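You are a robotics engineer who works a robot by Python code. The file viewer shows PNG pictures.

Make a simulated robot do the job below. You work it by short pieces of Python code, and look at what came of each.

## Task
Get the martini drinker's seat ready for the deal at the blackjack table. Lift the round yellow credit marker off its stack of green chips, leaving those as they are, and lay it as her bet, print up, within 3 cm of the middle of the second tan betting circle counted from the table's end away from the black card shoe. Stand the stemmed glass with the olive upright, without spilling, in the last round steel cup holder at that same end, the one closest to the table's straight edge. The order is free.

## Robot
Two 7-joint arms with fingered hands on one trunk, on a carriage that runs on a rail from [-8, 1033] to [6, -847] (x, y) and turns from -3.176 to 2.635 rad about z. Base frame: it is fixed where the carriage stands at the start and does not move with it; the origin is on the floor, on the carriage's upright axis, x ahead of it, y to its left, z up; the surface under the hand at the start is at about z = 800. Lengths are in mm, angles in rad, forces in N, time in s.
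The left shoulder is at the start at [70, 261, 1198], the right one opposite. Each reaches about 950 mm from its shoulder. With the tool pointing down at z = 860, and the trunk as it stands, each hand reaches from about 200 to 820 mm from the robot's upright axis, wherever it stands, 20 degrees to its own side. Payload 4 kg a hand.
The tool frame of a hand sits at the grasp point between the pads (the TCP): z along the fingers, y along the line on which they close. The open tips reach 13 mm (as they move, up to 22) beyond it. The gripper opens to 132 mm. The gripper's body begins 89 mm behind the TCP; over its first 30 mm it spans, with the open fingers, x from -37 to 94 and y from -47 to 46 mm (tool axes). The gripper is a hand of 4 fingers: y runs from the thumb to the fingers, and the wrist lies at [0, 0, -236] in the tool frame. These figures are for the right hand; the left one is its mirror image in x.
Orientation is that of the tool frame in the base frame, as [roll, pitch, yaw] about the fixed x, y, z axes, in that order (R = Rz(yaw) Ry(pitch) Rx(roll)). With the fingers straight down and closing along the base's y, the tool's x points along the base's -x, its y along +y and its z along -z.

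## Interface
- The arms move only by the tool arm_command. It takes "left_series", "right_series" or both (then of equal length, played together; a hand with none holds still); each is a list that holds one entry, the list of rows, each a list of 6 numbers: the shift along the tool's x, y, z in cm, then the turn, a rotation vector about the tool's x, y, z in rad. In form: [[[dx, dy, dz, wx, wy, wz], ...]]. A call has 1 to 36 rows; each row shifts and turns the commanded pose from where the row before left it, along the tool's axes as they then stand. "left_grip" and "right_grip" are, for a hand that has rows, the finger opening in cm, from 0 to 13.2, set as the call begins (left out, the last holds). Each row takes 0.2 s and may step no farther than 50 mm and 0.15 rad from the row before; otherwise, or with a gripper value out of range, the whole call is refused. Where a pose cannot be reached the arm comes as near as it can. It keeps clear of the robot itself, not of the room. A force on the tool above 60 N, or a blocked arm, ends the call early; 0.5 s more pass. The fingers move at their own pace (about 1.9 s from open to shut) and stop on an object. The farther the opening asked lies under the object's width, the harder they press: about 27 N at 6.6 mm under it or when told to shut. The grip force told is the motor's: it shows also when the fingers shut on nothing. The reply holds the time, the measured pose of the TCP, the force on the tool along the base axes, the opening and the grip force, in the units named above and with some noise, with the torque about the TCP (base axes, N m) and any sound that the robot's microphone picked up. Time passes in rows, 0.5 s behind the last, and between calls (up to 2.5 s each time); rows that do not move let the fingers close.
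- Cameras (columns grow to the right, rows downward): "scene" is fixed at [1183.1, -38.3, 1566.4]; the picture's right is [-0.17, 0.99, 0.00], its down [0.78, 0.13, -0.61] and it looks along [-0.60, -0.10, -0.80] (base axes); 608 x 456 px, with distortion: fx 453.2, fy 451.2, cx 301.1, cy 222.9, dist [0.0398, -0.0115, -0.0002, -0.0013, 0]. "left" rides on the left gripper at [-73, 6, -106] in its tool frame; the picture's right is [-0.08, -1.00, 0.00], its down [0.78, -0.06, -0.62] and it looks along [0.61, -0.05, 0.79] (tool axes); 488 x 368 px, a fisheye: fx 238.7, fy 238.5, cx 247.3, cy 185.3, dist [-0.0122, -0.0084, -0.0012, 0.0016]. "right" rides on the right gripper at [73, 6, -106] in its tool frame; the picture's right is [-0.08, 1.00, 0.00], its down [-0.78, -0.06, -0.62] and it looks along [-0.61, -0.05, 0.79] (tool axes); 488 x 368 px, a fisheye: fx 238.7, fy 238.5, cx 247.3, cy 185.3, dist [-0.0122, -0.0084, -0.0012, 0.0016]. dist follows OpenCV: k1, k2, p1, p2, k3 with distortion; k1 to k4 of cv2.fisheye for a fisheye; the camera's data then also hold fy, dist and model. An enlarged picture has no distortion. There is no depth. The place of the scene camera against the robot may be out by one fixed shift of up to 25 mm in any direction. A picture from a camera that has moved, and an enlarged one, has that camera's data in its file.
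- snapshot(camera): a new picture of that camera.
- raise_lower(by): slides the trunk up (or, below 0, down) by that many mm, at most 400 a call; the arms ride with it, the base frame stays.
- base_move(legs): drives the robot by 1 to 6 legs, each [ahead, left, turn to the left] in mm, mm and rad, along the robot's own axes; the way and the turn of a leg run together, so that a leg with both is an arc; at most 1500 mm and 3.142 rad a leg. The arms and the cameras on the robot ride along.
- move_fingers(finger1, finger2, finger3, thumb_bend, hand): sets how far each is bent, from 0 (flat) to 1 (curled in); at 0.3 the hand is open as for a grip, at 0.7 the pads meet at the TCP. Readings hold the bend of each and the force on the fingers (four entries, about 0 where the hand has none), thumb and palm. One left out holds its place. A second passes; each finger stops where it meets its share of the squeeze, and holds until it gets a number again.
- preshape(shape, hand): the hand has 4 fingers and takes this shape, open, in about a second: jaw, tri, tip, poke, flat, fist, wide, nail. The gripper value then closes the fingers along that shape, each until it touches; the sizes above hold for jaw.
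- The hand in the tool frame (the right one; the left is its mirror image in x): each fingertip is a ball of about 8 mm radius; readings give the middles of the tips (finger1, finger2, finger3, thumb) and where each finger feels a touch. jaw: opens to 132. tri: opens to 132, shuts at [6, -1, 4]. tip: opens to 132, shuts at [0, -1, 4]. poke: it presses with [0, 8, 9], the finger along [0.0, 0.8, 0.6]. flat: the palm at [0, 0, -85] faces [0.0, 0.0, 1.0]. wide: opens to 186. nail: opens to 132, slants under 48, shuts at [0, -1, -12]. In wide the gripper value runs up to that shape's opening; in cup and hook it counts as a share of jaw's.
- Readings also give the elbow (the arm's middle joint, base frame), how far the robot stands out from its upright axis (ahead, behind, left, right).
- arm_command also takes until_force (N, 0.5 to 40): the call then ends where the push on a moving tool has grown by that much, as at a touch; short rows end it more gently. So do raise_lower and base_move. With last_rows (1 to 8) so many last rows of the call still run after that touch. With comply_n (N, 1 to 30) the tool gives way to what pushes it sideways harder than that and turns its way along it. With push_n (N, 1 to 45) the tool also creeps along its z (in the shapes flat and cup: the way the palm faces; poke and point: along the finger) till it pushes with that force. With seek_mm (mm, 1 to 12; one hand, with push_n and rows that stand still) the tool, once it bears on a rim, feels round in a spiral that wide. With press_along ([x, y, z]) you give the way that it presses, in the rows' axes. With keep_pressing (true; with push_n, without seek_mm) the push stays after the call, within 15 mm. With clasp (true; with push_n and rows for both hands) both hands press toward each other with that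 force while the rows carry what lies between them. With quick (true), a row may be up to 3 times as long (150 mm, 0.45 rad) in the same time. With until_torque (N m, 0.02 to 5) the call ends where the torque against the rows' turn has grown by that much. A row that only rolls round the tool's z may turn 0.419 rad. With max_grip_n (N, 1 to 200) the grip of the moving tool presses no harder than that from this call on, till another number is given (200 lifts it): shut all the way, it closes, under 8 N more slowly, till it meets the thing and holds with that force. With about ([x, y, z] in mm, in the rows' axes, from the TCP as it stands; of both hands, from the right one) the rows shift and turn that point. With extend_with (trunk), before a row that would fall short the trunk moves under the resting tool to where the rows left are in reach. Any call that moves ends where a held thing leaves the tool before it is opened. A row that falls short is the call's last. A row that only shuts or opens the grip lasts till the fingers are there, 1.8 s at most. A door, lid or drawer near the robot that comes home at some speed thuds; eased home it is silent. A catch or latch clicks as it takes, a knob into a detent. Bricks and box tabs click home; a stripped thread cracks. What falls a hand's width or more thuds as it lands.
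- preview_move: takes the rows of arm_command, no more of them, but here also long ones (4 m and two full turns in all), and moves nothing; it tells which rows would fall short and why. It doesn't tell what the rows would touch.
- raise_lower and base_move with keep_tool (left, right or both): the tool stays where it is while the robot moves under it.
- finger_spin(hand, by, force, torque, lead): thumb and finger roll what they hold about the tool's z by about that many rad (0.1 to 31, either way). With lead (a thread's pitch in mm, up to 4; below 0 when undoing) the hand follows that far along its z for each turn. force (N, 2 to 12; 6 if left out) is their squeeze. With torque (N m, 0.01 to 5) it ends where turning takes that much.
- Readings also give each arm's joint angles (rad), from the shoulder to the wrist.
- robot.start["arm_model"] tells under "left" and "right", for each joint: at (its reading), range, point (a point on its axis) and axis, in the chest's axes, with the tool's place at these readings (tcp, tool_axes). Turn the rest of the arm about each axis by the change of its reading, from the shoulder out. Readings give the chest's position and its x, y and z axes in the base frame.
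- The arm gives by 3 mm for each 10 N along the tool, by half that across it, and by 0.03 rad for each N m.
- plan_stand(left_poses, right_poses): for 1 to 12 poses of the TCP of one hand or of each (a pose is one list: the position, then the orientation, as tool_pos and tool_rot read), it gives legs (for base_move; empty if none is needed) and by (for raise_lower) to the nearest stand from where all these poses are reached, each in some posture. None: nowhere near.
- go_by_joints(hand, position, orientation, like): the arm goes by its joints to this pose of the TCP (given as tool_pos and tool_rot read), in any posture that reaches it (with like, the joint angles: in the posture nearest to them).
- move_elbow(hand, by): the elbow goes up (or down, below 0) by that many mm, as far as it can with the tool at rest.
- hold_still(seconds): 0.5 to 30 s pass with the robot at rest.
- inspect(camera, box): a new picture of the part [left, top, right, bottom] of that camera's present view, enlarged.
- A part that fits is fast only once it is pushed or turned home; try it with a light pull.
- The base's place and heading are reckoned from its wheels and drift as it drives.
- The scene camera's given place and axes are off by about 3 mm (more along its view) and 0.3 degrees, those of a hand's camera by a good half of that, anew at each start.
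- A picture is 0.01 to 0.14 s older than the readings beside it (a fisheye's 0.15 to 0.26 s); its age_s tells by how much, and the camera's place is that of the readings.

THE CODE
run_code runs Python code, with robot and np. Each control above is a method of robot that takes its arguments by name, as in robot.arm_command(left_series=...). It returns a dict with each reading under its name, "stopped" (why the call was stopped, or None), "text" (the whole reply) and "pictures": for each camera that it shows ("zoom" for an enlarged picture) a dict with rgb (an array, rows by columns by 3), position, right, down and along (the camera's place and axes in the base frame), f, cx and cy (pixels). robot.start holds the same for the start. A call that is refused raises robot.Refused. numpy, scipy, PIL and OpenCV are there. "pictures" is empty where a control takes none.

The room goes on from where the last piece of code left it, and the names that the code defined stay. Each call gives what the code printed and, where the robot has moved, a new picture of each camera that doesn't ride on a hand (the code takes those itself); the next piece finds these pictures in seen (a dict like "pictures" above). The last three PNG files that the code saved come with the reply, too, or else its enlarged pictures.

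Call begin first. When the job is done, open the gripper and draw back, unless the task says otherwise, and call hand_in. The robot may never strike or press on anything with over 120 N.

Request:
begin()

```text
The code runs in /workdir/runs/start0.
time_s: 0.0
left_tool_pos: [522.1, 105.7, 1107.1]
left_tool_rot: [3.141, 0.0, 3.142]
left_wrist_force: [0.0, -0.5, 0.7]
left_moment: [0.02, -0.01, -0.02]
left_gripper_width: 131.7
left_grasp_force: 0.1
left_shape: jaw
left_bend: [0.3, 0.3, 0.3, 0.3]
left_finger forces: [0.0, 0.1, 0.1, 0.0, 0.0, 0.0]
left_fingertips: [[-22.6, 73.9, 5.6], [0.2, 73.7, 4.4], [23.1, 74.6, 4.9], [0.4, -76.1, 4.4]]
left_joint angles: [1.628, 0.457, -1.246, 1.557, -1.52, 1.922, -0.454]
left_elbow: [412.2, 400.7, 1227.0]
right_tool_pos: [573.7, -380.2, 1114.6]
right_tool_rot: [-3.141, 0.001, 3.141]
right_wrist_force: [-0.3, 0.0, 0.3]
right_moment: [-0.01, 0.03, -0.02]
right_gripper_width: 132.1
right_grasp_force: 0.0
right_shape: jaw
right_bend: [0.3, 0.3, 0.3, 0.3]
right_finger forces: [0.0, 0.0, 0.1, 0.0, 0.0, 0.0]
right_fingertips: [[22.8, 74.1, 5.0], [-0.5, 74.0, 4.7], [-23.2, 73.7, 5.3], [-0.2, -74.5, 4.5]]
right_joint angles: [1.576, 0.922, -1.129, 1.389, -1.653, 2.011, 2.021]
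right_elbow: [316.3, -542.6, 1211.9]
trunk travel left (down, up): [-675.0, 265.0]
robot x, y, heading: [-0.8, 0.9, 0.0]
stands out: [655.0, 218.0, 1244.0, 1058.0]
chest position: [-0.2, -0.2, 1197.8]
chest axes: [[1.0, 0.0, 0.0], [0.0, 1.0, 0.0], [0.0, 0.0, 1.0]]
at 0 s; pictures: scene
```

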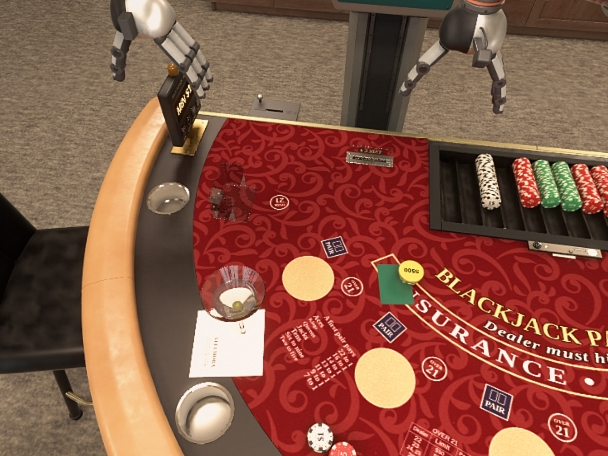

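```python
import numpy as np, cv2, json
from PIL import Image
print(robot.start.keys())
sc=robot.start['pictures']['scene']
print({k:v for k,v in sc.items() if k!='rgb'})
print(json.dumps(robot.start['arm_model']))
def save(p,name,s=1):
    im=Image.fromarray(np.asarray(p['rgb']).astype(np.uint8))
    if s!=1: im=im.resize((int(im.width*s),int(im.height*s)),Image.LANCZOS)
    im.save(name)
r=robot.snapshot(camera='right'); pr0=r['pictures']['right']; save(pr0,'r0.png',2)
r=robot.snapshot(camera='left'); pl0=r['pictures']['left']; save(pl0,'l0.png',2)
print({k:v for k,v in pr0.items() if k!='rgb'})
save(sc,'s0.png',2)
```

```text
dict_keys(['stopped', 'text', 'time_s', 'left_tool_pos', 'left_tool_rot', 'left_wrist_force', 'left_moment', 'left_gripper_width', 'left_grasp_force', 'left_shape', 'left_bend', 'left_finger forces', 'left_fingertips', 'left_joint angles', 'left_elbow', 'right_tool_pos', 'right_tool_rot', 'right_wrist_force', 'right_moment', 'right_gripper_width', 'right_grasp_force', 'right_shape', 'right_bend', 'right_finger forces', 'right_fingertips', 'right_joint angles', 'right_elbow', 'trunk travel left (down, up)', 'robot x, y, heading', 'stands out', 'chest position', 'chest axes', 'pictures', 'arm_model'])
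{'position': array([1183.1,  -38.3, 1566.4]), 'right': array([-0.1674,  0.9859,  0.    ]), 'down': array([ 0.7845,  0.1332, -0.6056]), 'along': array([-0.5971, -0.1014, -0.7957]), 'f': 453.2, 'cx': 301.1, 'cy': 222.9, 'fy': 451.2, 'dist': array([ 0.0398, -0.0115, -0.0002, -0.0013,  0.    ]), 'model': 'radial', 'age_s': 0.027}
{"left": {"at": [1.62874, 0.45815, -1.24582, 1.55771, -1.52018, 1.92161, -0.45361], "range": [[-1.15192, 2.96706], [-0.40143, 2.56563], [-2.56563, 2.56563], [0.03491, 2.51327], [-2.86234, 2.86234], [-2.00713, 2.00713], [-3.00197, 3.00197]], "point": [[70.0, 187.9, 0.0], [70.0, 261.0, 0.0], [170.1, 310.4, 5.8], [416.2, 399.1, 30.1], [487.6, 324.1, 67.9], [521.8, 106.1, 145.2], [521.8, 106.1, 90.2]], "axis": [[0.0, -1.0, 0.0], [-0.0579, 0.0, 0.9983], [-0.8954, -0.4422, -0.052], [0.1958, -0.2864, -0.9379], [-0.4116, 0.8441, -0.3437], [0.8989, 0.4382, -0.0001], [0.0001, 0.0, 1.0]], "slides": [false, false, false, false, false, false, false], "tcp": [521.8, 106.1, -91.2], "tool_axes": [[-1.0, 0.0, 0.0001], [0.0, 1.0, 0.0], [-0.0001, 0.0, -1.0]]}, "right": {"at": [1.57621, 0.92171, -1.12888, 1.38998, -1.653, 2.00992, 2.02161], "range": [[-1.15192, 2.96706], [-0.40143, 2.56563], [-2.56563, 2.56563], [0.03491, 2.51327], [-2.86234, 2.86234], [-2.00713, 2.00713], [-3.00197, 3.00197]], "point": [[70.0, -188.0, 0.0], [70.0, -261.1, 0.0], [137.6, -350.1, 0.4], [317.7, -540.8, 14.7], [418.4, -526.7, 57.4], [573.3, -379.9, 152.9], [573.3, -379.9, 97.9]], "axis": [[0.0, -1.0, 0.0], [0.0054, 0.0, -1.0], [0.6044, -0.7967, 0.0033], [-0.3457, -0.2585, 0.902], [0.8147, 0.3942, 0.4252], [-0.4355, 0.9002, 0.0001], [0.0, 0.0001, -1.0]], "slides": [false, false, false, false, false, false, false], "tcp": [573.3, -379.9, -83.4], "tool_axes": [[-1.0, 0.0002, 0.0], [0.0002, 1.0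, 0.0001], [0.0, 0.0001, -1.0]]}}
{'position': array([ 501. , -373.8, 1220.8]), 'right': array([ 7.680e-02,  9.971e-01, -7.000e-04]), 'down': array([ 0.7856, -0.0601,  0.6157]), 'along': array([ 0.6138, -0.0478, -0.7879]), 'f': 238.7, 'cx': 247.3, 'cy': 185.3, 'fy': 238.5, 'dist': array([-0.0122, -0.0084, -0.0012,  0.0016]), 'model': 'fisheye', 'age_s': 0.231}
at 0 s; pictures: r0.png, l0.png, s0.png
```

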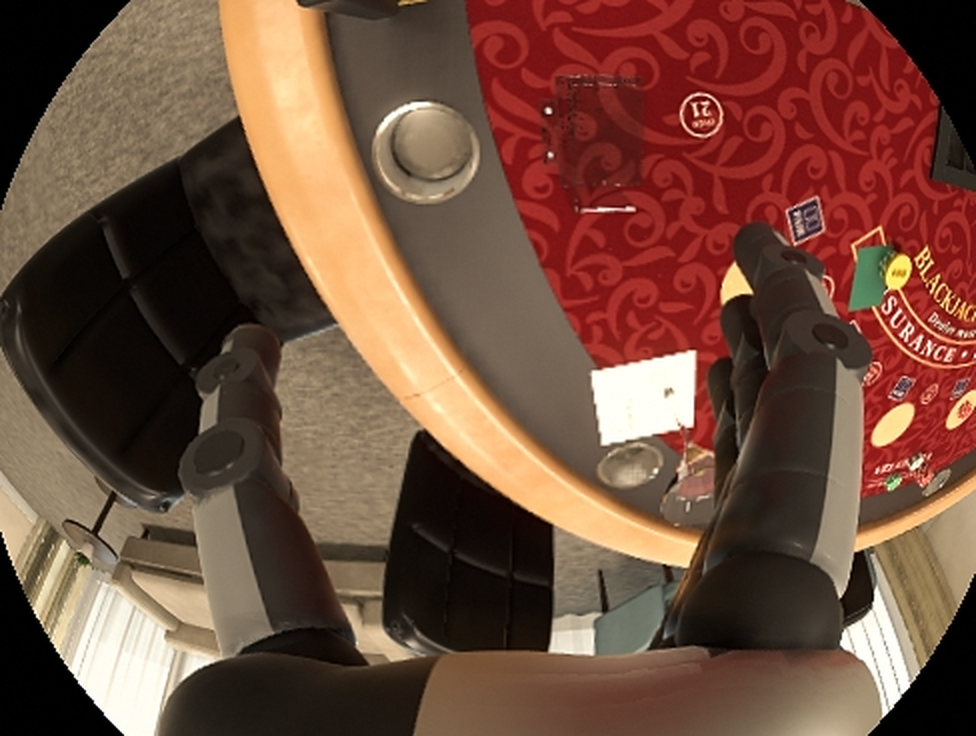

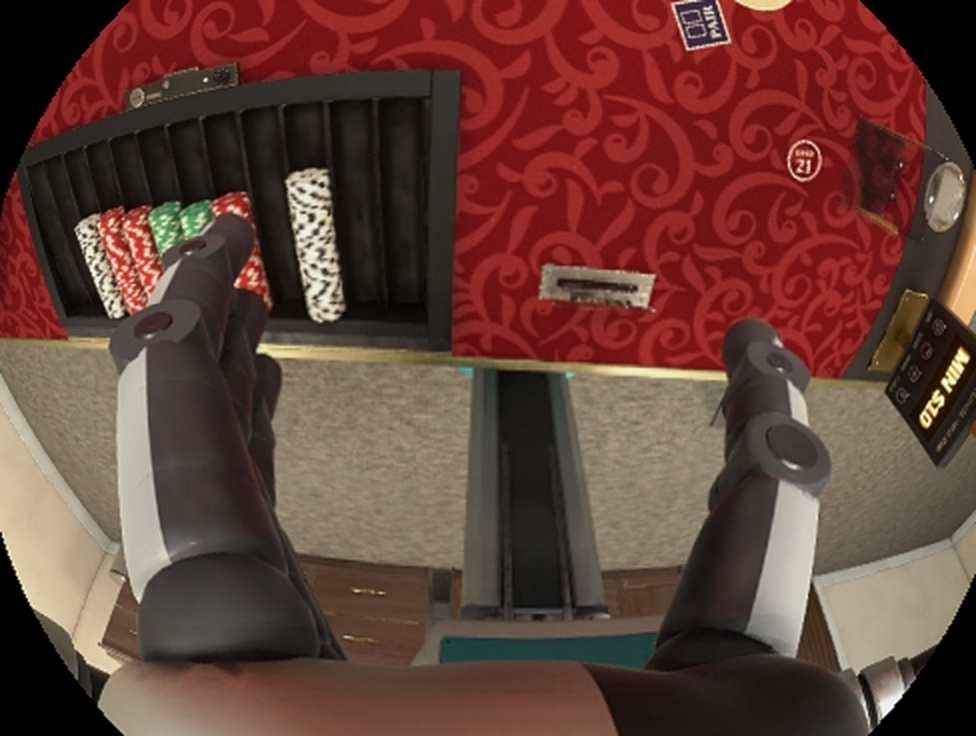

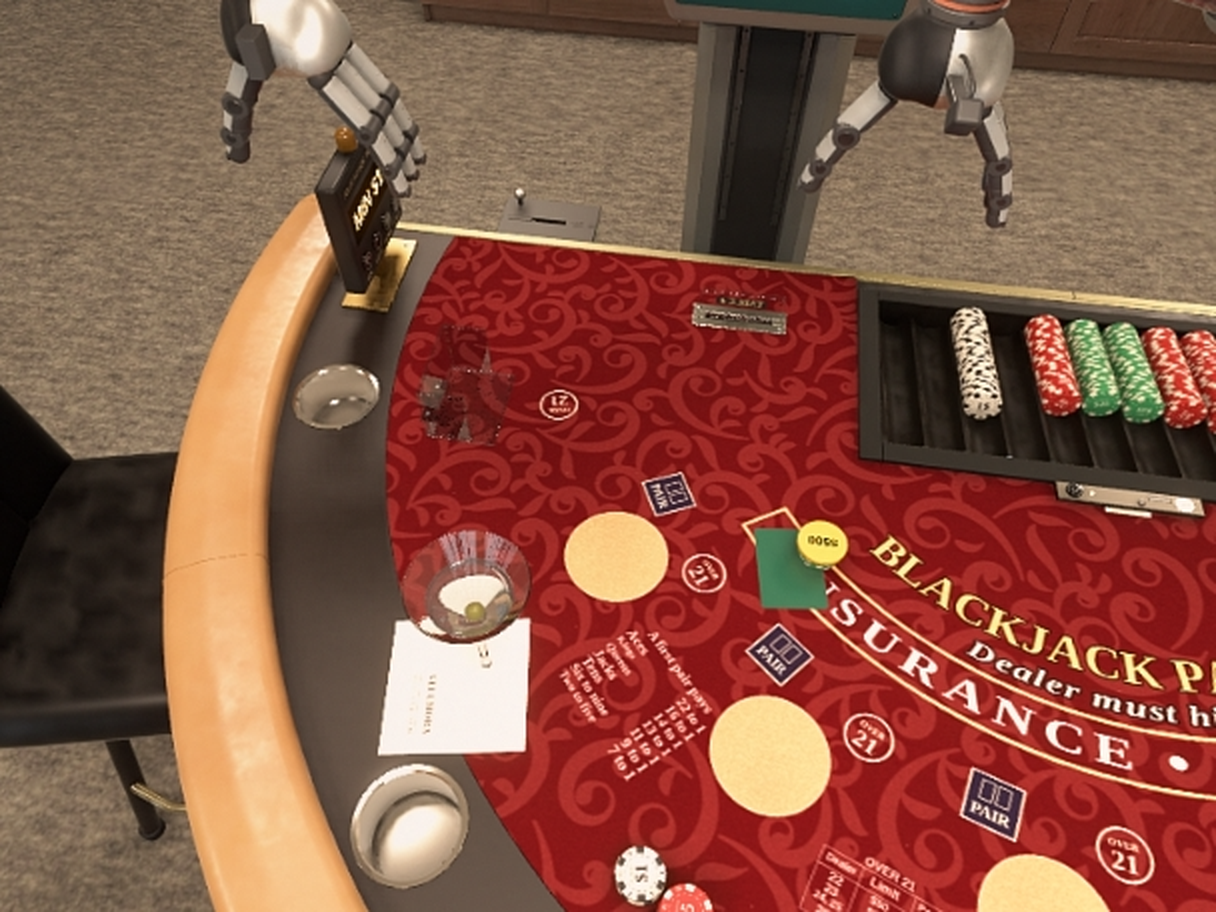

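```python
def insp(cam,box,name=None):
    r=robot.inspect(camera=cam,box=box); p=r['pictures']['zoom']
    if name: save(p,name)
    return p
zs_glass=insp('scene',[180,245,290,385],'z1.png')
zs_mark=insp('scene',[370,240,446,316],'z2.png')
zs_hold=insp('scene',[135,140,275,245],'z3.png')
for z in (zs_glass,zs_mark,zs_hold): print({k:(v if k!='rgb' else v.shape) for k,v in z.items()})
```

```text
{'position': array([1183.1,  -38.3, 1566.4]), 'right': array([-0.1674,  0.9859,  0.    ]), 'down': array([ 0.7845,  0.1332, -0.6056]), 'along': array([-0.5971, -0.1014, -0.7957]), 'f': 1471.8, 'cx': 517.6, 'cy': -71.9, 'age_s': 0.027, 'rgb': (454, 608, 3)}
{'position': array([1183.1,  -38.3, 1566.4]), 'right': array([-0.1674,  0.9859,  0.    ]), 'down': array([ 0.7845,  0.1332, -0.6056]), 'along': array([-0.5971, -0.1014, -0.7957]), 'f': 2702.8, 'cx': -332.2, 'cy': -102.5, 'age_s': 0.027, 'rgb': (454, 608, 3)}
{'position': array([1183.1,  -38.3, 1566.4]), 'right': array([-0.1674,  0.9859,  0.    ]), 'down': array([ 0.7845,  0.1332, -0.6056]), 'along': array([-0.5971, -0.1014, -0.7957]), 'f': 1955.1, 'cx': 715.9, 'cy': 358.5, 'age_s': 0.027, 'rgb': (454, 608, 3)}
at 0 s; pictures: z1.png, z2.png, z3.png
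```

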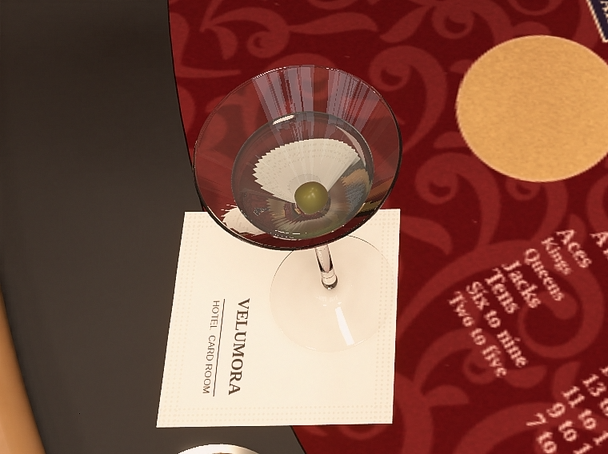

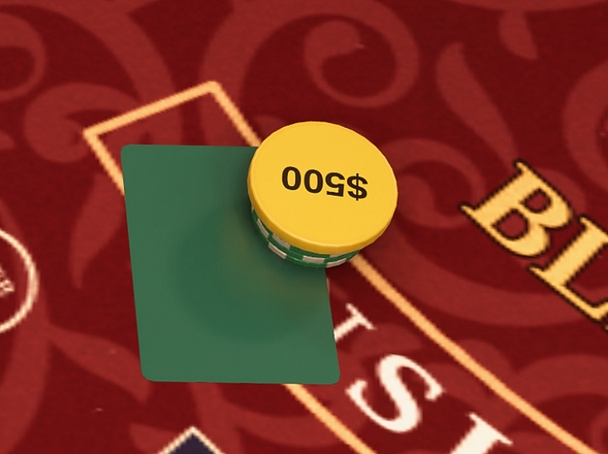

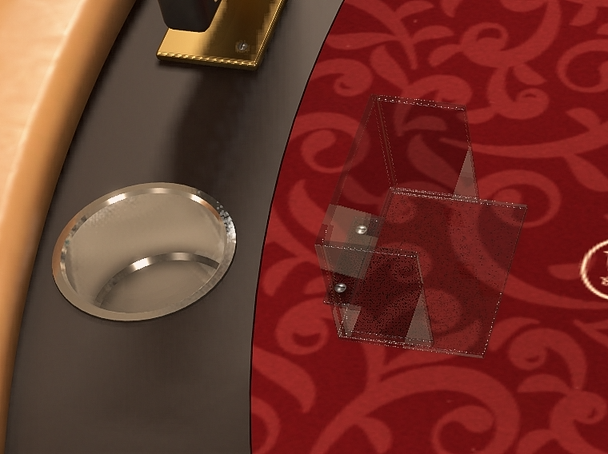

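```python
from scipy.spatial.transform import Rotation as Rot
def Kmat(p): return np.array([[p['f'],0,p['cx']],[0,p.get('fy',p['f']),p['cy']],[0,0,1.]])
def Rc(p):
    M=np.array([p['right'],p['down'],p['along']],float).T
    U,S,Vt=np.linalg.svd(M); return U@Vt
def ray(p,u,v):
    m=p.get('model'); pt=np.array([[[u,v]]],float)
    if m=='fisheye':
        xd=(u-p['cx'])/p['f']; yd=(v-p['cy'])/p['fy']; td=np.hypot(xd,yd); th=td; k=p['dist']
        for _ in range(20): th=td/(1+k[0]*th**2+k[1]*th**4+k[2]*th**6+k[3]*th**8)
        d=np.array([np.sin(th)*xd/max(td,1e-9),np.sin(th)*yd/max(td,1e-9),np.cos(th)])
    elif m is not None:
        q=cv2.undistortPoints(pt,Kmat(p),np.array(p['dist'],float))[0,0]; d=np.array([q[0],q[1],1.])
    else: d=np.array([(u-p['cx'])/p['f'],(v-p['cy'])/p.get('fy',p['f']),1.])
    d=Rc(p)@d; return np.array(p['position'],float),d/np.linalg.norm(d)
def onz(p,u,v,z):
    o,d=ray(p,u,v); return o+d*(z-o[2])/d[2]
def proj(p,X):
    X=np.atleast_2d(np.array(X,float)); c=(X-np.array(p['position']))@Rc(p); m=p.get('model')
    if m=='fisheye':
        r=np.hypot(c[:,0],c[:,1]); th=np.arctan2(r,c[:,2]); k=p['dist']
        td=th*(1+k[0]*th**2+k[1]*th**4+k[2]*th**6+k[3]*th**8)
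        return np.c_[p['f']*td*c[:,0]/r+p['cx'],p['fy']*td*c[:,1]/r+p['cy']]
    if m is not None:
        return cv2.projectPoints(c,np.zeros(3),np.zeros(3),Kmat(p),np.array(p['dist'],float))[0][:,0]
    return np.c_[p['f']*c[:,0]/c[:,2]+p['cx'],p.get('fy',p['f'])*c[:,1]/c[:,2]+p['cy']]
def tri(*obs):
    A=np.zeros((3,3));b=np.zeros(3);rs=[]
    for p,u,v in obs:
        o,d=ray(p,u,v);M=np.eye(3)-np.outer(d,d);A+=M;b+=M@o;rs.append((o,M))
    X=np.linalg.solve(A,b); return X,[round(float(np.linalg.norm(M@(X-o))),1) for o,M in rs]
np.set_printoptions(precision=1,suppress=True)
print('over21', tri((sc,279.5,202.3),(pr0,701/2,114.5/2),(pl0,804/2,160/2)))
print('over21 hands', tri((pr0,701/2,114.5/2),(pl0,804/2,160/2)))
print('pair', tri((sc,334,246.5),(pr0,804.5/2,220/2),(pl0,702/2,22/2)))
print('holder', tri((sc,168,198.5),(pr0,426/2,151/2),(pl0,946/2,191/2)))
print('marker', tri((zs_mark,322,186),(pr0,897/2,271/2)))
for n,(u,v) in dict(c1=(308,278),c2=(385,378),hold=(168,198.5),hold2=(204.5,413),over21=(279.5,202.3)).items(): print(n,onz(sc,u,v,800))
print('foot',onz(zs_glass,331,292,800), 'olive', tri((zs_glass,311,197),(pr0,693/2,468/2)))
```

```text
over21 (array([ 556.3, -193.3,  799. ]), [1.9, 4.4, 3.6])
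over21 hands (array([ 555.6, -193.5,  801.3]), [3.8, 3.8])
pair (array([656. , -58.1, 800. ]), [1.6, 4.3, 3.5])
holder (array([ 589. , -440.2,  799.7]), [2.8, 8.2, 8.8])
marker (array([699.1,  95.8, 819.5]), [3.5, 3.5])
c1 [ 739.  -100.1  800. ]
c2 [908.3  57.9 800. ]
hold [ 590.2 -436.8  800. ]
hold2 [1012.1 -223.8  800. ]
over21 [ 559.6 -192.4  800. ]
foot [ 873.5 -195.1  800. ] olive (array([ 877.7, -193.8,  921.1]), [2.3, 2.3])
at 0 s; pictures: none, as the robot has not moved
```

```python
zr_glass=insp('right',[300,175,390,275],'z1.png')
zr_hold=insp('right',[170,10,340,130],'z2.png')
zs_hand=insp('scene',[390,0,530,120],'z3.png')
```

```text
at 0 s; pictures: z1.png, z2.png, z3.png
```

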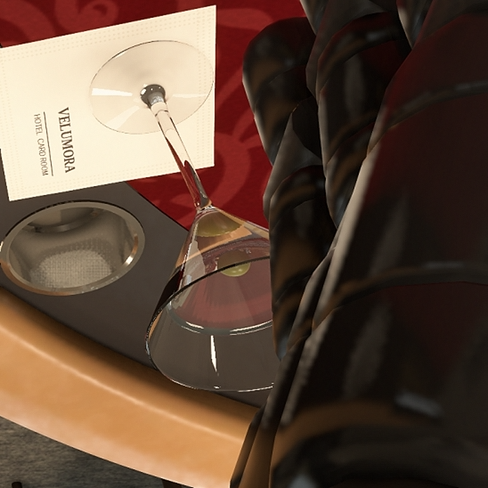

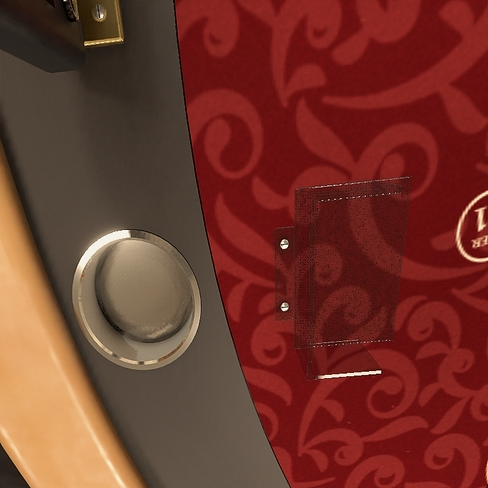

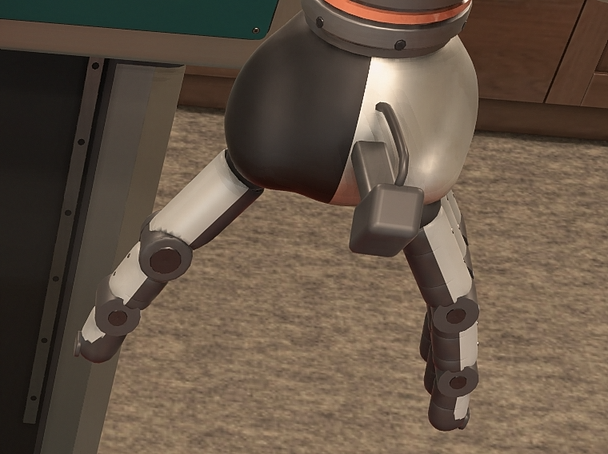

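```python
from scipy.optimize import least_squares
def fitcirc(obs,x0,fixz=None):
    def res(q):
        z=fixz if fixz is not None else q[3]; out=[]
        for p,pts in obs:
            for u,v in pts:
                X=onz(p,u,v,z); out.append(np.hypot(X[0]-q[0],X[1]-q[1])-q[2])
        return out
    s=least_squares(res,x0[:3] if fixz is not None else x0); return s.x,np.round(s.fun,1)
print('foot s',fitcirc([(zs_glass,[(270,295),(391,290),(331,351),(335,236)])],[873,-195,35],802))
print('foot r',fitcirc([(zr_glass,[(90,92),(213,80),(160,41),(140,134)])],[873,-195,35],802))
print('stem base',tri((zs_glass,331,286),(zr_glass,152,96)))
for z in (950,960,970,980,990):
    print(z,'rim s',fitcirc([(zs_glass,[(192,165),(403,150),(297,66),(298,250)])],[873,-195,50],z), 'rim r',fitcirc([(zr_glass,[(146,340),(215,390),(270,387),(165,301),(165,373)])],[873,-195,50],z))
for z in (880,890,900,910): print(z,onz(zr_glass,205,208,z))
print('holder r',fitcirc([(zr_hold,[(72,295),(201,305),(130,229),(142,370)])],[590,-438,45],802))
print('holder s',fitcirc([(zs_hold,[(52,262),(237,238),(160,182),(125,321)])],[590,-438,45],802))
print('holder in r',fitcirc([(zr_hold,[(80,295),(194,305),(130,238),(142,362)])],[590,-438,45],802))
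print('screws',tri((zs_hold,362,230),(zr_hold,284,244)),tri((zs_hold,340,288),(zr_hold,284,307)))
print('disc top corners',tri((zs_hold,377,96),(zr_hold,296,189)),tri((zs_hold,465,107),(zr_hold,411,177)),tri((zs_hold,316,245),(zr_hold,308,378)),tri((zs_hold,417,254),(zr_hold,381,372)))
print('sign knob',tri((sc,172,70),(pl0,975/2,425/2)))
print('sign base',onz(zs_hold,255,70,802),onz(zs_hold,157,58,802),onz(zr_hold,124,43,802))
```

```text
foot s (array([ 874.5, -194.9,   33.3]), array([-0.1, -0.2,  0.1,  0.1]))
foot r (array([ 873.7, -192.9,   34.9]), array([-0.3, -0.3,  0.3,  0.3]))
stem base (array([ 873.4, -194.2,  808.2]), [0.1, 0.1])
950 rim s (array([ 869.8, -196.5,   49.2]), array([ 0.3,  0.3, -0.3, -0.3])) rim r (array([ 891.8, -181.3,   53.8]), array([ 0.1,  0.2, -0.1, -0. , -0.2]))
960 rim s (array([ 874.9, -193.9,   48.4]), array([ 0.3,  0.3, -0.3, -0.3])) rim r (array([ 877.3, -188.4,   51.8]), array([ 0.1,  0.2, -0.1, -0. , -0.2]))
970 rim s (array([ 880. , -191.4,   47.6]), array([ 0.3,  0.3, -0.3, -0.3])) rim r (array([ 862.9, -195.6,   49.8]), array([ 0.1,  0.2, -0.1, -0. , -0.2]))
980 rim s (array([ 885.1, -188.8,   46.8]), array([ 0.3,  0.3, -0.3, -0.3])) rim r (array([ 848.5, -202.7,   47.8]), array([ 0.1,  0.2, -0.1, -0. , -0.2]))
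990 rim s (array([ 890.2, -186.2,   46. ]), array([ 0.3,  0.3, -0.3, -0.3])) rim r (array([ 834.1, -209.8,   45.9]), array([ 0.1,  0.2, -0.1, -0. , -0.2]))
880 [ 888.7 -185.7  880. ]
890 [ 877.4 -191.3  890. ]
900 [ 866.  -196.8  900. ]
910 [ 854.6 -202.3  910. ]
holder r (array([ 582.7, -441.6,   47.8]), array([-0., -0.,  0.,  0.]))
holder s (array([ 589.3, -436.3,   46.8]), array([-0., -0.,  0.,  0.]))
holder in r (array([ 582.2, -441.2,   42.2]), array([ 0.1,  0.1, -0.1, -0.1]))
screws (array([ 552.9, -332. ,  796.2]), [0.4, 0.4]) (array([ 593.6, -331.9,  797.5]), [0.2, 0.2])
disc top corners (array([ 517.2, -328.4,  858.3]), [2.9, 2.9]) (array([ 520.2, -273.2,  867. ]), [5.1, 5.1]) (array([ 624.3, -323. ,  868.1]), [0.7, 0.7]) (array([ 623.3, -274.2,  870.1]), [0.6, 0.6])
sign knob (array([ 390.3, -451.7,  991.8]), [2.1, 2.1])
sign base [ 454.4 -420.8  802. ] [ 454.4 -477.5  802. ] [ 444.6 -424.8  802. ]
at 0 s; pictures: none, as the robot has not moved
```

```python
Z6=[0,0,0,0,0,0]
hp={}
for w in (10.0,4.9):
    r=robot.arm_command(left_series=[[Z6]*8],left_grip=w)
    print(w,r['left_gripper_width'],r['left_bend'],r['left_fingertips'],r['left_tool_pos'])
    hp[w]=insp('scene',[390,0,530,120],'h%d.png'%int(w*10))
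print(r['text'])
```

```text
10.0 98.6 [0.4, 0.4, 0.4, 0.41] [[-22.9, 58.7, 5.9], [-0.8, 57.5, 6.0], [22.6, 58.8, 7.0], [-0.4, -58.8, 4.7]] [522.1, 105.7, 1107.1]
4.9 49.2 [0.55, 0.55, 0.55, 0.55] [[-23.7, 31.3, 4.7], [-0.1, 31.8, 5.0], [22.7, 31.3, 4.8], [0.0, -33.6, 2.5]] [522.1, 105.7, 1107.1]
time_s: 5.8
left_tool_pos: [522.1, 105.7, 1107.1]
left_tool_rot: [3.141, 0.0, 3.142]
left_wrist_force: [-0.2, -0.2, 0.3]
left_mean force: [0.05, -0.14, -0.02]
left_moment: [0.0, -0.01, 0.02]
left_gripper_width: 49.2
left_grasp_force: 0.1
left_shape: jaw
left_bend: [0.55, 0.55, 0.55, 0.55]
left_finger forces: [0.1, 0.0, 0.0, 0.0, 0.1, 0.0]
left_fingertips: [[-23.7, 31.3, 4.7], [-0.1, 31.8, 5.0], [22.7, 31.3, 4.8], [0.0, -33.6, 2.5]]
left_joint angles: [1.628, 0.457, -1.246, 1.557, -1.52, 1.922, -0.454]
left_elbow: [412.2, 400.7, 1227.0]
right_tool_pos: [573.7, -380.2, 1114.6]
right_tool_rot: [-3.141, 0.001, 3.141]
right_wrist_force: [-0.6, 0.4, 0.4]
right_mean force: [-0.19, 0.11, 0.12]
right_moment: [0.0, -0.01, 0.03]
right_gripper_width: 132.1
right_grasp_force: 0.0
right_shape: jaw
right_bend: [0.3, 0.3, 0.3, 0.3]
right_finger forces: [0.0, 0.0, 0.0, 0.0, 0.1, 0.1]
right_fingertips: [[22.8, 74.1, 5.0], [-0.5, 74.0, 4.7], [-23.2, 73.7, 5.3], [-0.2, -74.5, 4.5]]
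right_joint angles: [1.576, 0.922, -1.129, 1.389, -1.653, 2.011, 2.021]
right_elbow: [316.3, -542.6, 1211.9]
left joints allow a turn about the tool's z of: [2.443, -3.491]
trunk travel left (down, up): [-675.0, 265.0]
robot x, y, heading: [-0.8, 0.9, 0.0]
stands out: [655.0, 218.0, 1244.0, 1058.0]
chest position: [-0.2, -0.2, 1197.8]
chest axes: [[1.0, 0.0, 0.0], [0.0, 1.0, 0.0], [0.0, 0.0, 1.0]]
at 6 s; pictures: scene, h100.png, h49.png
```

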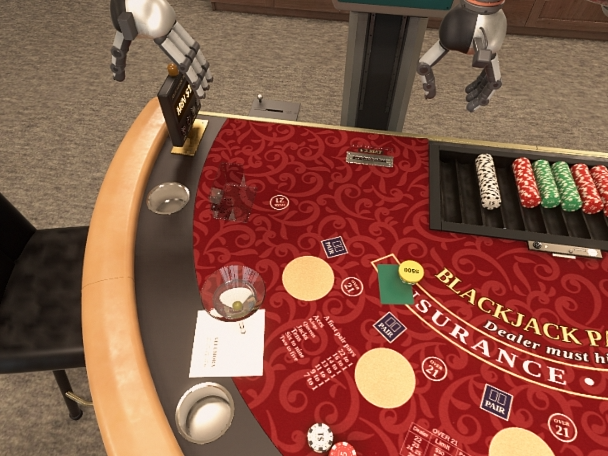

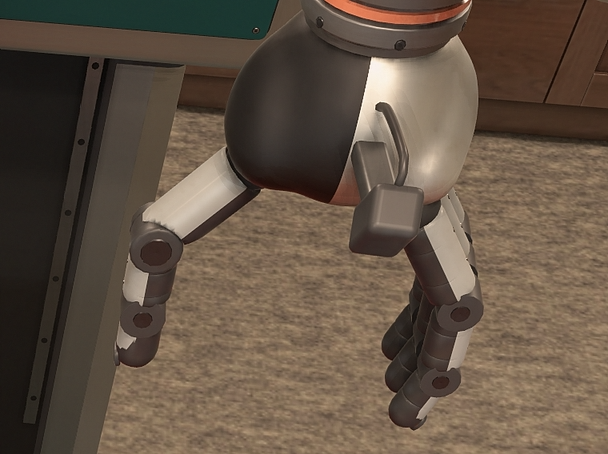

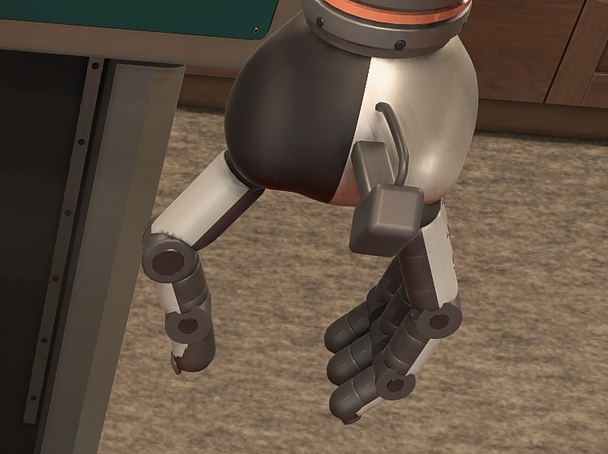

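```python
def onx(p,u,v,x):
    o,d=ray(p,u,v); return o+d*(x-o[0])/d[0]
T=np.array([522.1,105.7,1107.1])
def tl(P): d=P-T; return np.array([d[1],-d[2]])
for n,p,f,t in [('132',zs_hand,[(456,316),(458,382),(446,412)],[(166,259),(117,318),(97,345)]),
  ('100',hp[10.0],[(460,314),(441,383),(406,411)],[(154,253),(142,321),(137,350)]),
  ('49',hp[4.9],[(439,322),(396,386),(347,403)],[(167,263),(187,326),(197,354)])]:
    print(n,'finger',[tl(onx(p,*f[0],T[0]+23+11)),tl(onx(p,*f[1],T[0]+23+10)),tl(onx(p,*f[2],T[0]+23))],'thumb',[tl(onx(p,*t[0],T[0]+12)),tl(onx(p,*t[1],T[0]+11)),tl(onx(p,*t[2],T[0]))])
r=robot.arm_command(left_series=[[Z6]*3],left_grip=13.2)
D=[np.pi,0,np.pi]
for yaw in (np.pi,np.pi/2,-np.pi/2,0):
    o=[np.pi,0,yaw]
    q=robot.plan_stand(right_poses=[[699,96,820]+o,[908,58,808]+o,[908,58,900]+o,[875,-194,945]+o,[875,-194,1080]+o,[586,-440,1080]+o,[586,-440,890]+o])
    print(yaw,q['text'])
```

```text
132 finger [array([ 54. , -38.7]), array([65.4, -7.3]), array([69.1, 15.6])] thumb [array([-60.1, -37.2]), array([-74.3,  -5.9]), array([-79.2,  16.6])]
100 finger [array([ 55.2, -39.8]), array([59.1, -5.9]), array([53. , 17.2])] thumb [array([-65.5, -39.4]), array([-63.7,  -5.7]), array([-61.5,  17. ])]
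49 finger [array([ 48.5, -35.2]), array([42.1, -2.2]), array([28. , 16.3])] thumb [array([-59.3, -35.4]), array([-44.6,  -5.5]), array([-35.5,  15.9])]
3.141592653589793 legs: [[0.0, 0.0, 1.047]]
by: 0.0
1.5707963267948966 legs: [[0.0, 0.0, 1.047]]
by: 0.0
-1.5707963267948966 legs: [[0.0, 0.0, 1.047]]
by: 0.0
0 legs: [[0.0, 0.0, 1.047]]
by: 0.0
at 8 s; pictures: scene
```

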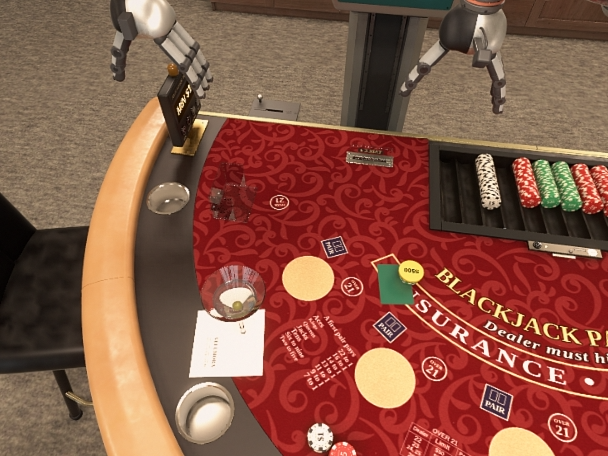

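```python
r=robot.base_move(legs=[[0,0,1.047]])
print(r['text'])
pr1=robot.snapshot(camera='right')['pictures']['right']; save(pr1,'r1.png',2)
pl1=robot.snapshot(camera='left')['pictures']['left']; save(pl1,'l1.png',2)
```

```text
time_s: 10.9
left_tool_pos: [178.2, 501.4, 1107.1]
left_tool_rot: [3.141, 0.002, -2.111]
left_wrist_force: [0.0, -0.3, 0.1]
left_moment: [0.0, 0.02, 0.03]
left_gripper_width: 131.9
left_grasp_force: 0.1
left_shape: jaw
left_bend: [0.3, 0.3, 0.3, 0.27]
left_finger forces: [0.1, 0.1, 0.0, 0.1, 0.1, 0.0]
left_fingertips: [[-22.3, 73.6, 5.4], [0.0, 73.8, 4.7], [22.8, 74.2, 4.7], [0.0, -75.7, 3.8]]
left_joint angles: [1.628, 0.457, -1.246, 1.559, -1.52, 1.922, -0.454]
left_elbow: [-129.0, 563.2, 1229.2]
right_tool_pos: [620.8, 294.6, 1113.9]
right_tool_rot: [3.14, 0.0, -2.112]
right_wrist_force: [0.4, -0.1, -0.4]
right_moment: [0.01, -0.02, -0.01]
right_gripper_width: 132.1
right_grasp_force: 0.0
right_shape: jaw
right_bend: [0.3, 0.3, 0.3, 0.3]
right_finger forces: [0.1, 0.0, 0.1, 0.0, 0.0, 0.1]
right_fingertips: [[22.8, 74.1, 5.0], [-0.5, 74.0, 4.7], [-23.2, 73.7, 5.3], [-0.2, -74.5, 4.5]]
right_joint angles: [1.576, 0.922, -1.129, 1.389, -1.653, 2.011, 2.021]
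right_elbow: [628.3, -6.9, 1214.2]
trunk travel left (down, up): [-675.0, 265.0]
robot x, y, heading: [0.9, -2.9, 1.03]
stands out: [1124.0, 966.0, 751.0, 655.0]
chest position: [0.3, -0.6, 1197.8]
chest axes: [[0.5146, 0.8575, 0.0001], [-0.8575, 0.5146, 0.0005], [0.0004, -0.0004, 1.0]]
at 11 s; pictures: scene, r1.png, l1.png
```

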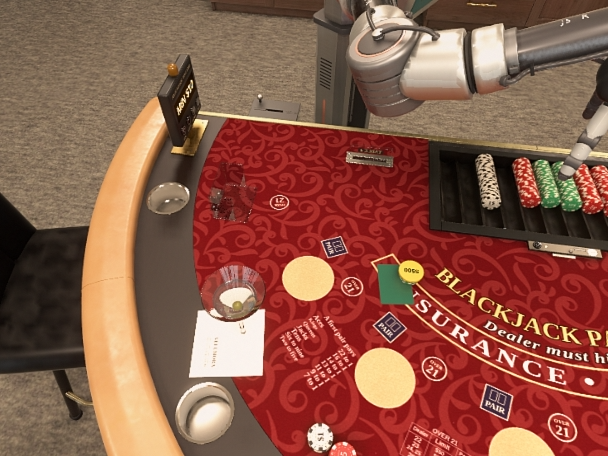

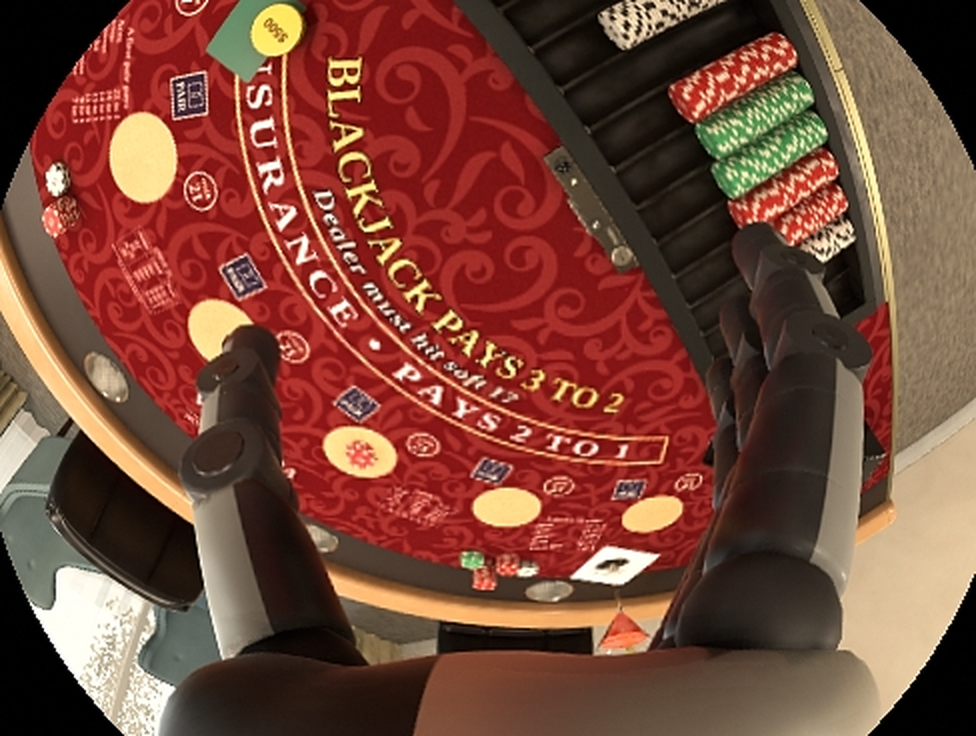

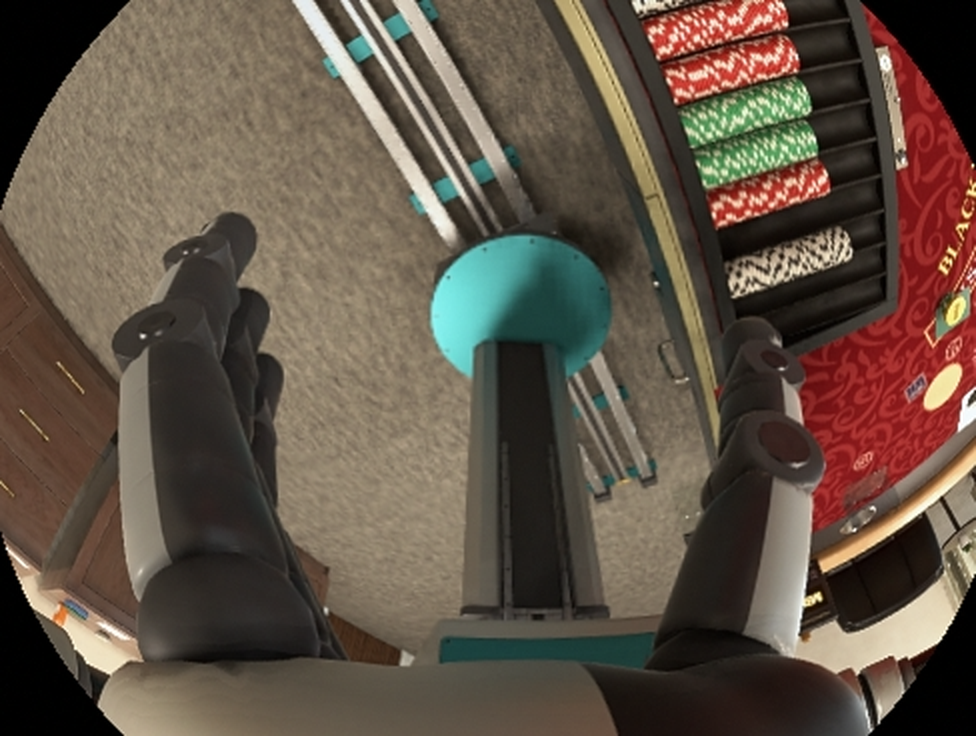

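```python
state={'r':r}
def upd(r): state['r']=r; return r
def pose(r=None,h='right'):
    r=r or state['r']; return np.array(r[h+'_tool_pos'],float),Rot.from_euler('xyz',r[h+'_tool_rot'])
def down(yaw): return Rot.from_euler('xyz',[np.pi,0,yaw])
def rows_to(P0,R0,P1,R1,vmax=30,wmax=0.12,ease=True,nmin=2):
    d=np.linalg.norm(P1-P0); rv=(R0.inv()*R1).as_rotvec(); a=np.linalg.norm(rv)
    k=1.571 if ease else 1
    n=int(max(nmin,np.ceil(k*d/vmax),np.ceil(k*a/wmax)))
    t=np.arange(n+1)/n; s=(1-np.cos(np.pi*t))/2 if ease else t
    rows=[]
    for i in range(n):
        Ra=R0*Rot.from_rotvec(rv*s[i]); dp=Ra.inv().apply((P1-P0)*(s[i+1]-s[i]))/10
        rows.append([float(x) for x in list(dp)+list(rv*(s[i+1]-s[i]))])
    return rows
def brief(r,h='right'):
    print('t',r['time_s'],'stopped',r['stopped'],'pos',r[h+'_tool_pos'],'rot',r[h+'_tool_rot'],'F',r[h+'_wrist_force'],r.get(h+'_mean force'),'w',r[h+'_gripper_width'],'gf',r[h+'_grasp_force'])
    for l in r['text'].split('\n'):
        if 'sound' in l.lower() or 'short' in l.lower() or 'heard' in l.lower(): print('  !!',l)
def goto(P1,R1=None,h='right',vmax=30,wmax=0.12,ease=True,preview=False,quiet=False,tail=0,**kw):
    P0,R0=pose(h=h); R1=R0 if R1 is None else R1
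    rows=rows_to(P0,R0,np.array(P1,float),R1,vmax,wmax,ease)+[Z6]*tail
    if preview:
        print(len(rows),robot.preview_move(**{h+'_series':[rows[:36]]})['text']); return
    for i in range(0,len(rows),36):
        r=upd(robot.arm_command(**{h+'_series':[rows[i:i+36]]},**kw))
        if r['stopped']: break
    if not quiet or r['stopped']: brief(r,h)
    return r
def snap(cam='right',name=None,s=2):
    p=robot.snapshot(camera=cam)['pictures'][cam]
    if name: save(p,name,s)
    return p
def look(X,half,name=None,cam='right',p=None):
    p=p or snap(cam); u,v=proj(p,X)[0]; H,W=p['rgb'].shape[:2]
    u=min(max(u,half),W-half); v=min(max(v,half),H-half)
    return insp(cam,[int(round(u-half)),int(round(v-half)),int(round(u+half)),int(round(v+half))],name)
zm0=look([699,96,818],30,'z1.png')
goto([640,130,960],down(np.pi+0.3),preview=True)
```

```text
12 every row is in reach
right fingertips at the last pose, as now bent (base frame): [[596.0, 195.0, 956.0], [618.0, 202.0, 956.0], [640.0, 209.0, 956.0], [662.0, 60.0, 957.0]]
at 11 s; pictures: scene, z1.png
```

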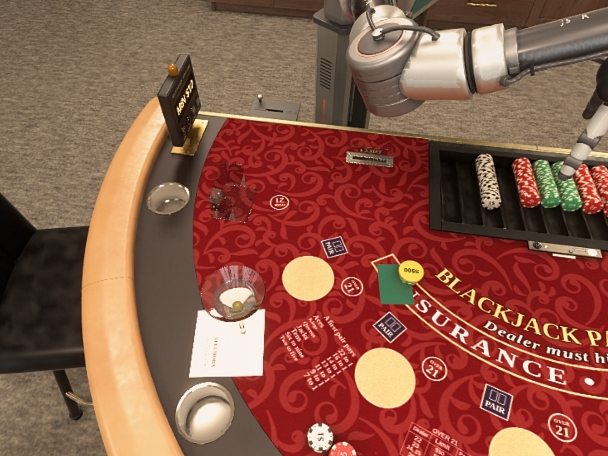

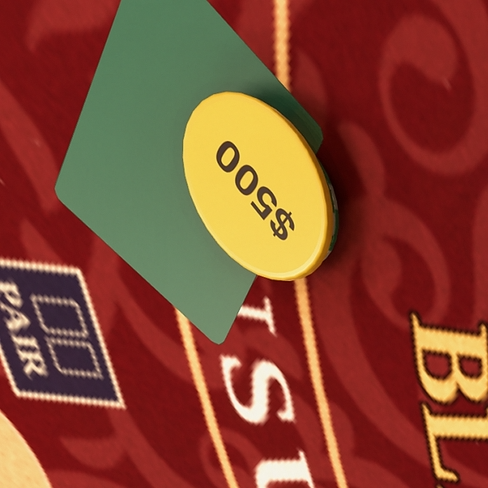

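```python
goto([560,90,920],down(np.pi+0.2),preview=True)
r=goto([560,90,920],down(np.pi+0.2),tail=2)
print(r['right_joint angles'],r['right_elbow'],r['chest position'])
pa=snap('right','r1.png'); zm1=look([699,96,815],30,'z1.png',p=pa)
```

```text
16 every row is in reach
right fingertips at the last pose, as now bent (base frame): [[523.0, 159.0, 915.0], [545.0, 164.0, 915.0], [568.0, 168.0, 915.0], [575.0, 18.0, 916.0]]
t 14.5 stopped None pos [559.4, 91.6, 919.8] rot [-3.138, 0.002, -2.937] F [0.1, 0.0, -0.4] [0.43, 0.02, -0.16] w 132.1 gf 0.1
[1.33, 1.562, -1.452, 2.11, -1.637, 1.47, 2.948] [595.7, -236.7, 1196.4] [-0.2, -0.2, 1197.5]
at 15 s; pictures: scene, r1.png, z1.png
```

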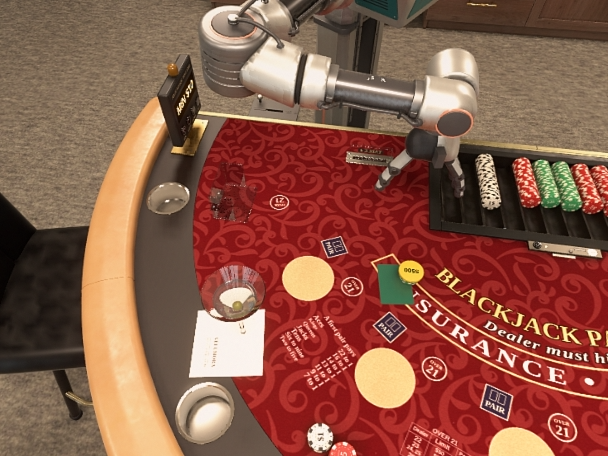

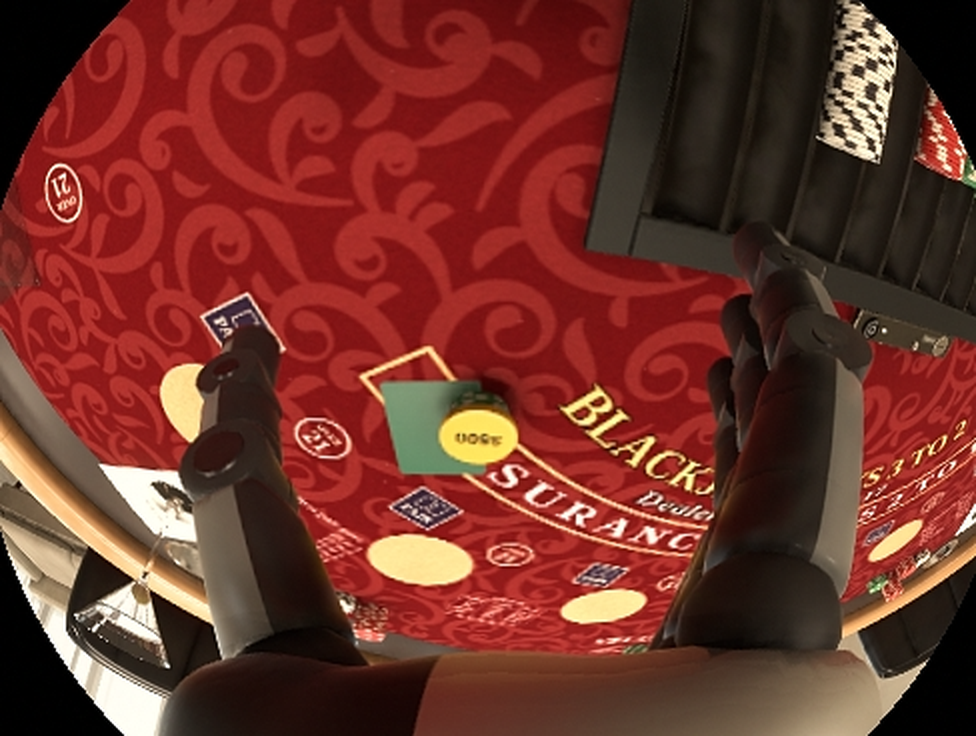

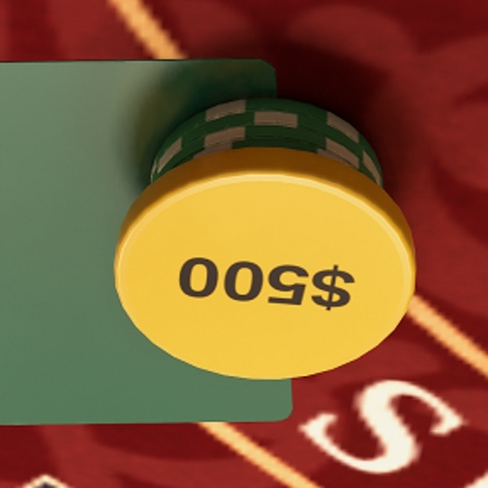

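```python
def yellow_contour(p,thr=None):
    im=np.asarray(p['rgb']).astype(np.uint8); hsv=cv2.cvtColor(im,cv2.COLOR_RGB2HSV)
    m=((hsv[...,0]>=15)&(hsv[...,0]<=32)&(hsv[...,1]>140)&(hsv[...,2]>70)).astype(np.uint8)
    m=cv2.morphologyEx(m,cv2.MORPH_OPEN,np.ones((5,5),np.uint8))
    cs,_=cv2.findContours(m,cv2.RETR_EXTERNAL,cv2.CHAIN_APPROX_NONE); c=max(cs,key=cv2.contourArea)
    return c[:,0].astype(float)
def cyl_sil(p,x,y,z0,z1,r):
    a=np.linspace(0,2*np.pi,90,endpoint=False)
    P=np.vstack([np.c_[x+r*np.cos(a),y+r*np.sin(a),np.full(90,z)] for z in (z0,z1)])
    return cv2.convexHull(proj(p,P).astype(np.float32))
def fitcyl(ps,x0):
    cs=[yellow_contour(p)[::8] for p in ps]
    def res(q):
        out=[]
        for p,c in zip(ps,cs):
            h=cyl_sil(p,*q); sc_=np.linalg.norm(np.array(p['position'])-np.array([q[0],q[1],q[3]]))/p['f']
            out+=[cv2.pointPolygonTest(h,(float(u),float(v)),True)*sc_ for u,v in c]
        return np.array(out)
    s=least_squares(res,x0,diff_step=1e-4,loss='soft_l1',f_scale=0.3); return s.x,np.sqrt(np.mean(s.fun**2))
print(fitcyl([zm0,zm1],[699,96,813,819,24]))
print('card corner',tri((zm0,222,346),(zm1,294,421)), tri((zm0,325,140),(zm1,275,59)))
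print('scene card',onz(zs_mark,341,385,800))
print('over21',tri((pr1,200/2,191/2),(pa,510/2,555/2)))
print('c2',tri((pr1,143/2,157/2),(pa,420/2,559/2)))
```

```text
(array([697.6,  97.3, 820.3, 826.4,  23.2]), np.float64(3.6617830166538234))
card corner (array([756.5, 109.2, 804.9]), [0.8, 0.8]) (array([673.2,  96.1, 801. ]), [1.1, 1.1])
scene card [762.  104.1 800. ]
over21 (array([875.9, 144.6, 802.9]), [1.1, 1.1])
c2 (array([904.5,  61.4, 799. ]), [0.7, 0.7])
at 15 s; pictures: none, as the robot has not moved
```

```python
goto([700,0,900],down(-np.pi/2),preview=True)
r=goto([700,0,900],down(-np.pi/2),tail=2)
print(r['right_joint angles'],r['right_elbow'],r['chest position'])
pb=snap('right','r1.png'); zm2=look([698,97,818],36,'z1.png',p=pb)
```

```text
18 every row is in reach
right fingertips at the last pose, as now bent (base frame): [[626.0, -24.0, 895.0], [626.0, -1.0, 895.0], [626.0, 22.0, 895.0], [775.0, -1.0, 896.0]]
t 18.6 stopped None pos [701.3, 0.4, 900.4] rot [3.137, 0.004, -1.577] F [0.2, -1.2, 0.5] [0.04, -0.37, 0.2] w 132.1 gf 0.0
[1.241, 1.749, -1.463, 1.738, -1.543, 1.346, 1.025] [561.7, -291.8, 1209.5] [1.2, 0.5, 1192.8]
at 19 s; pictures: scene, r1.png, z1.png
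```

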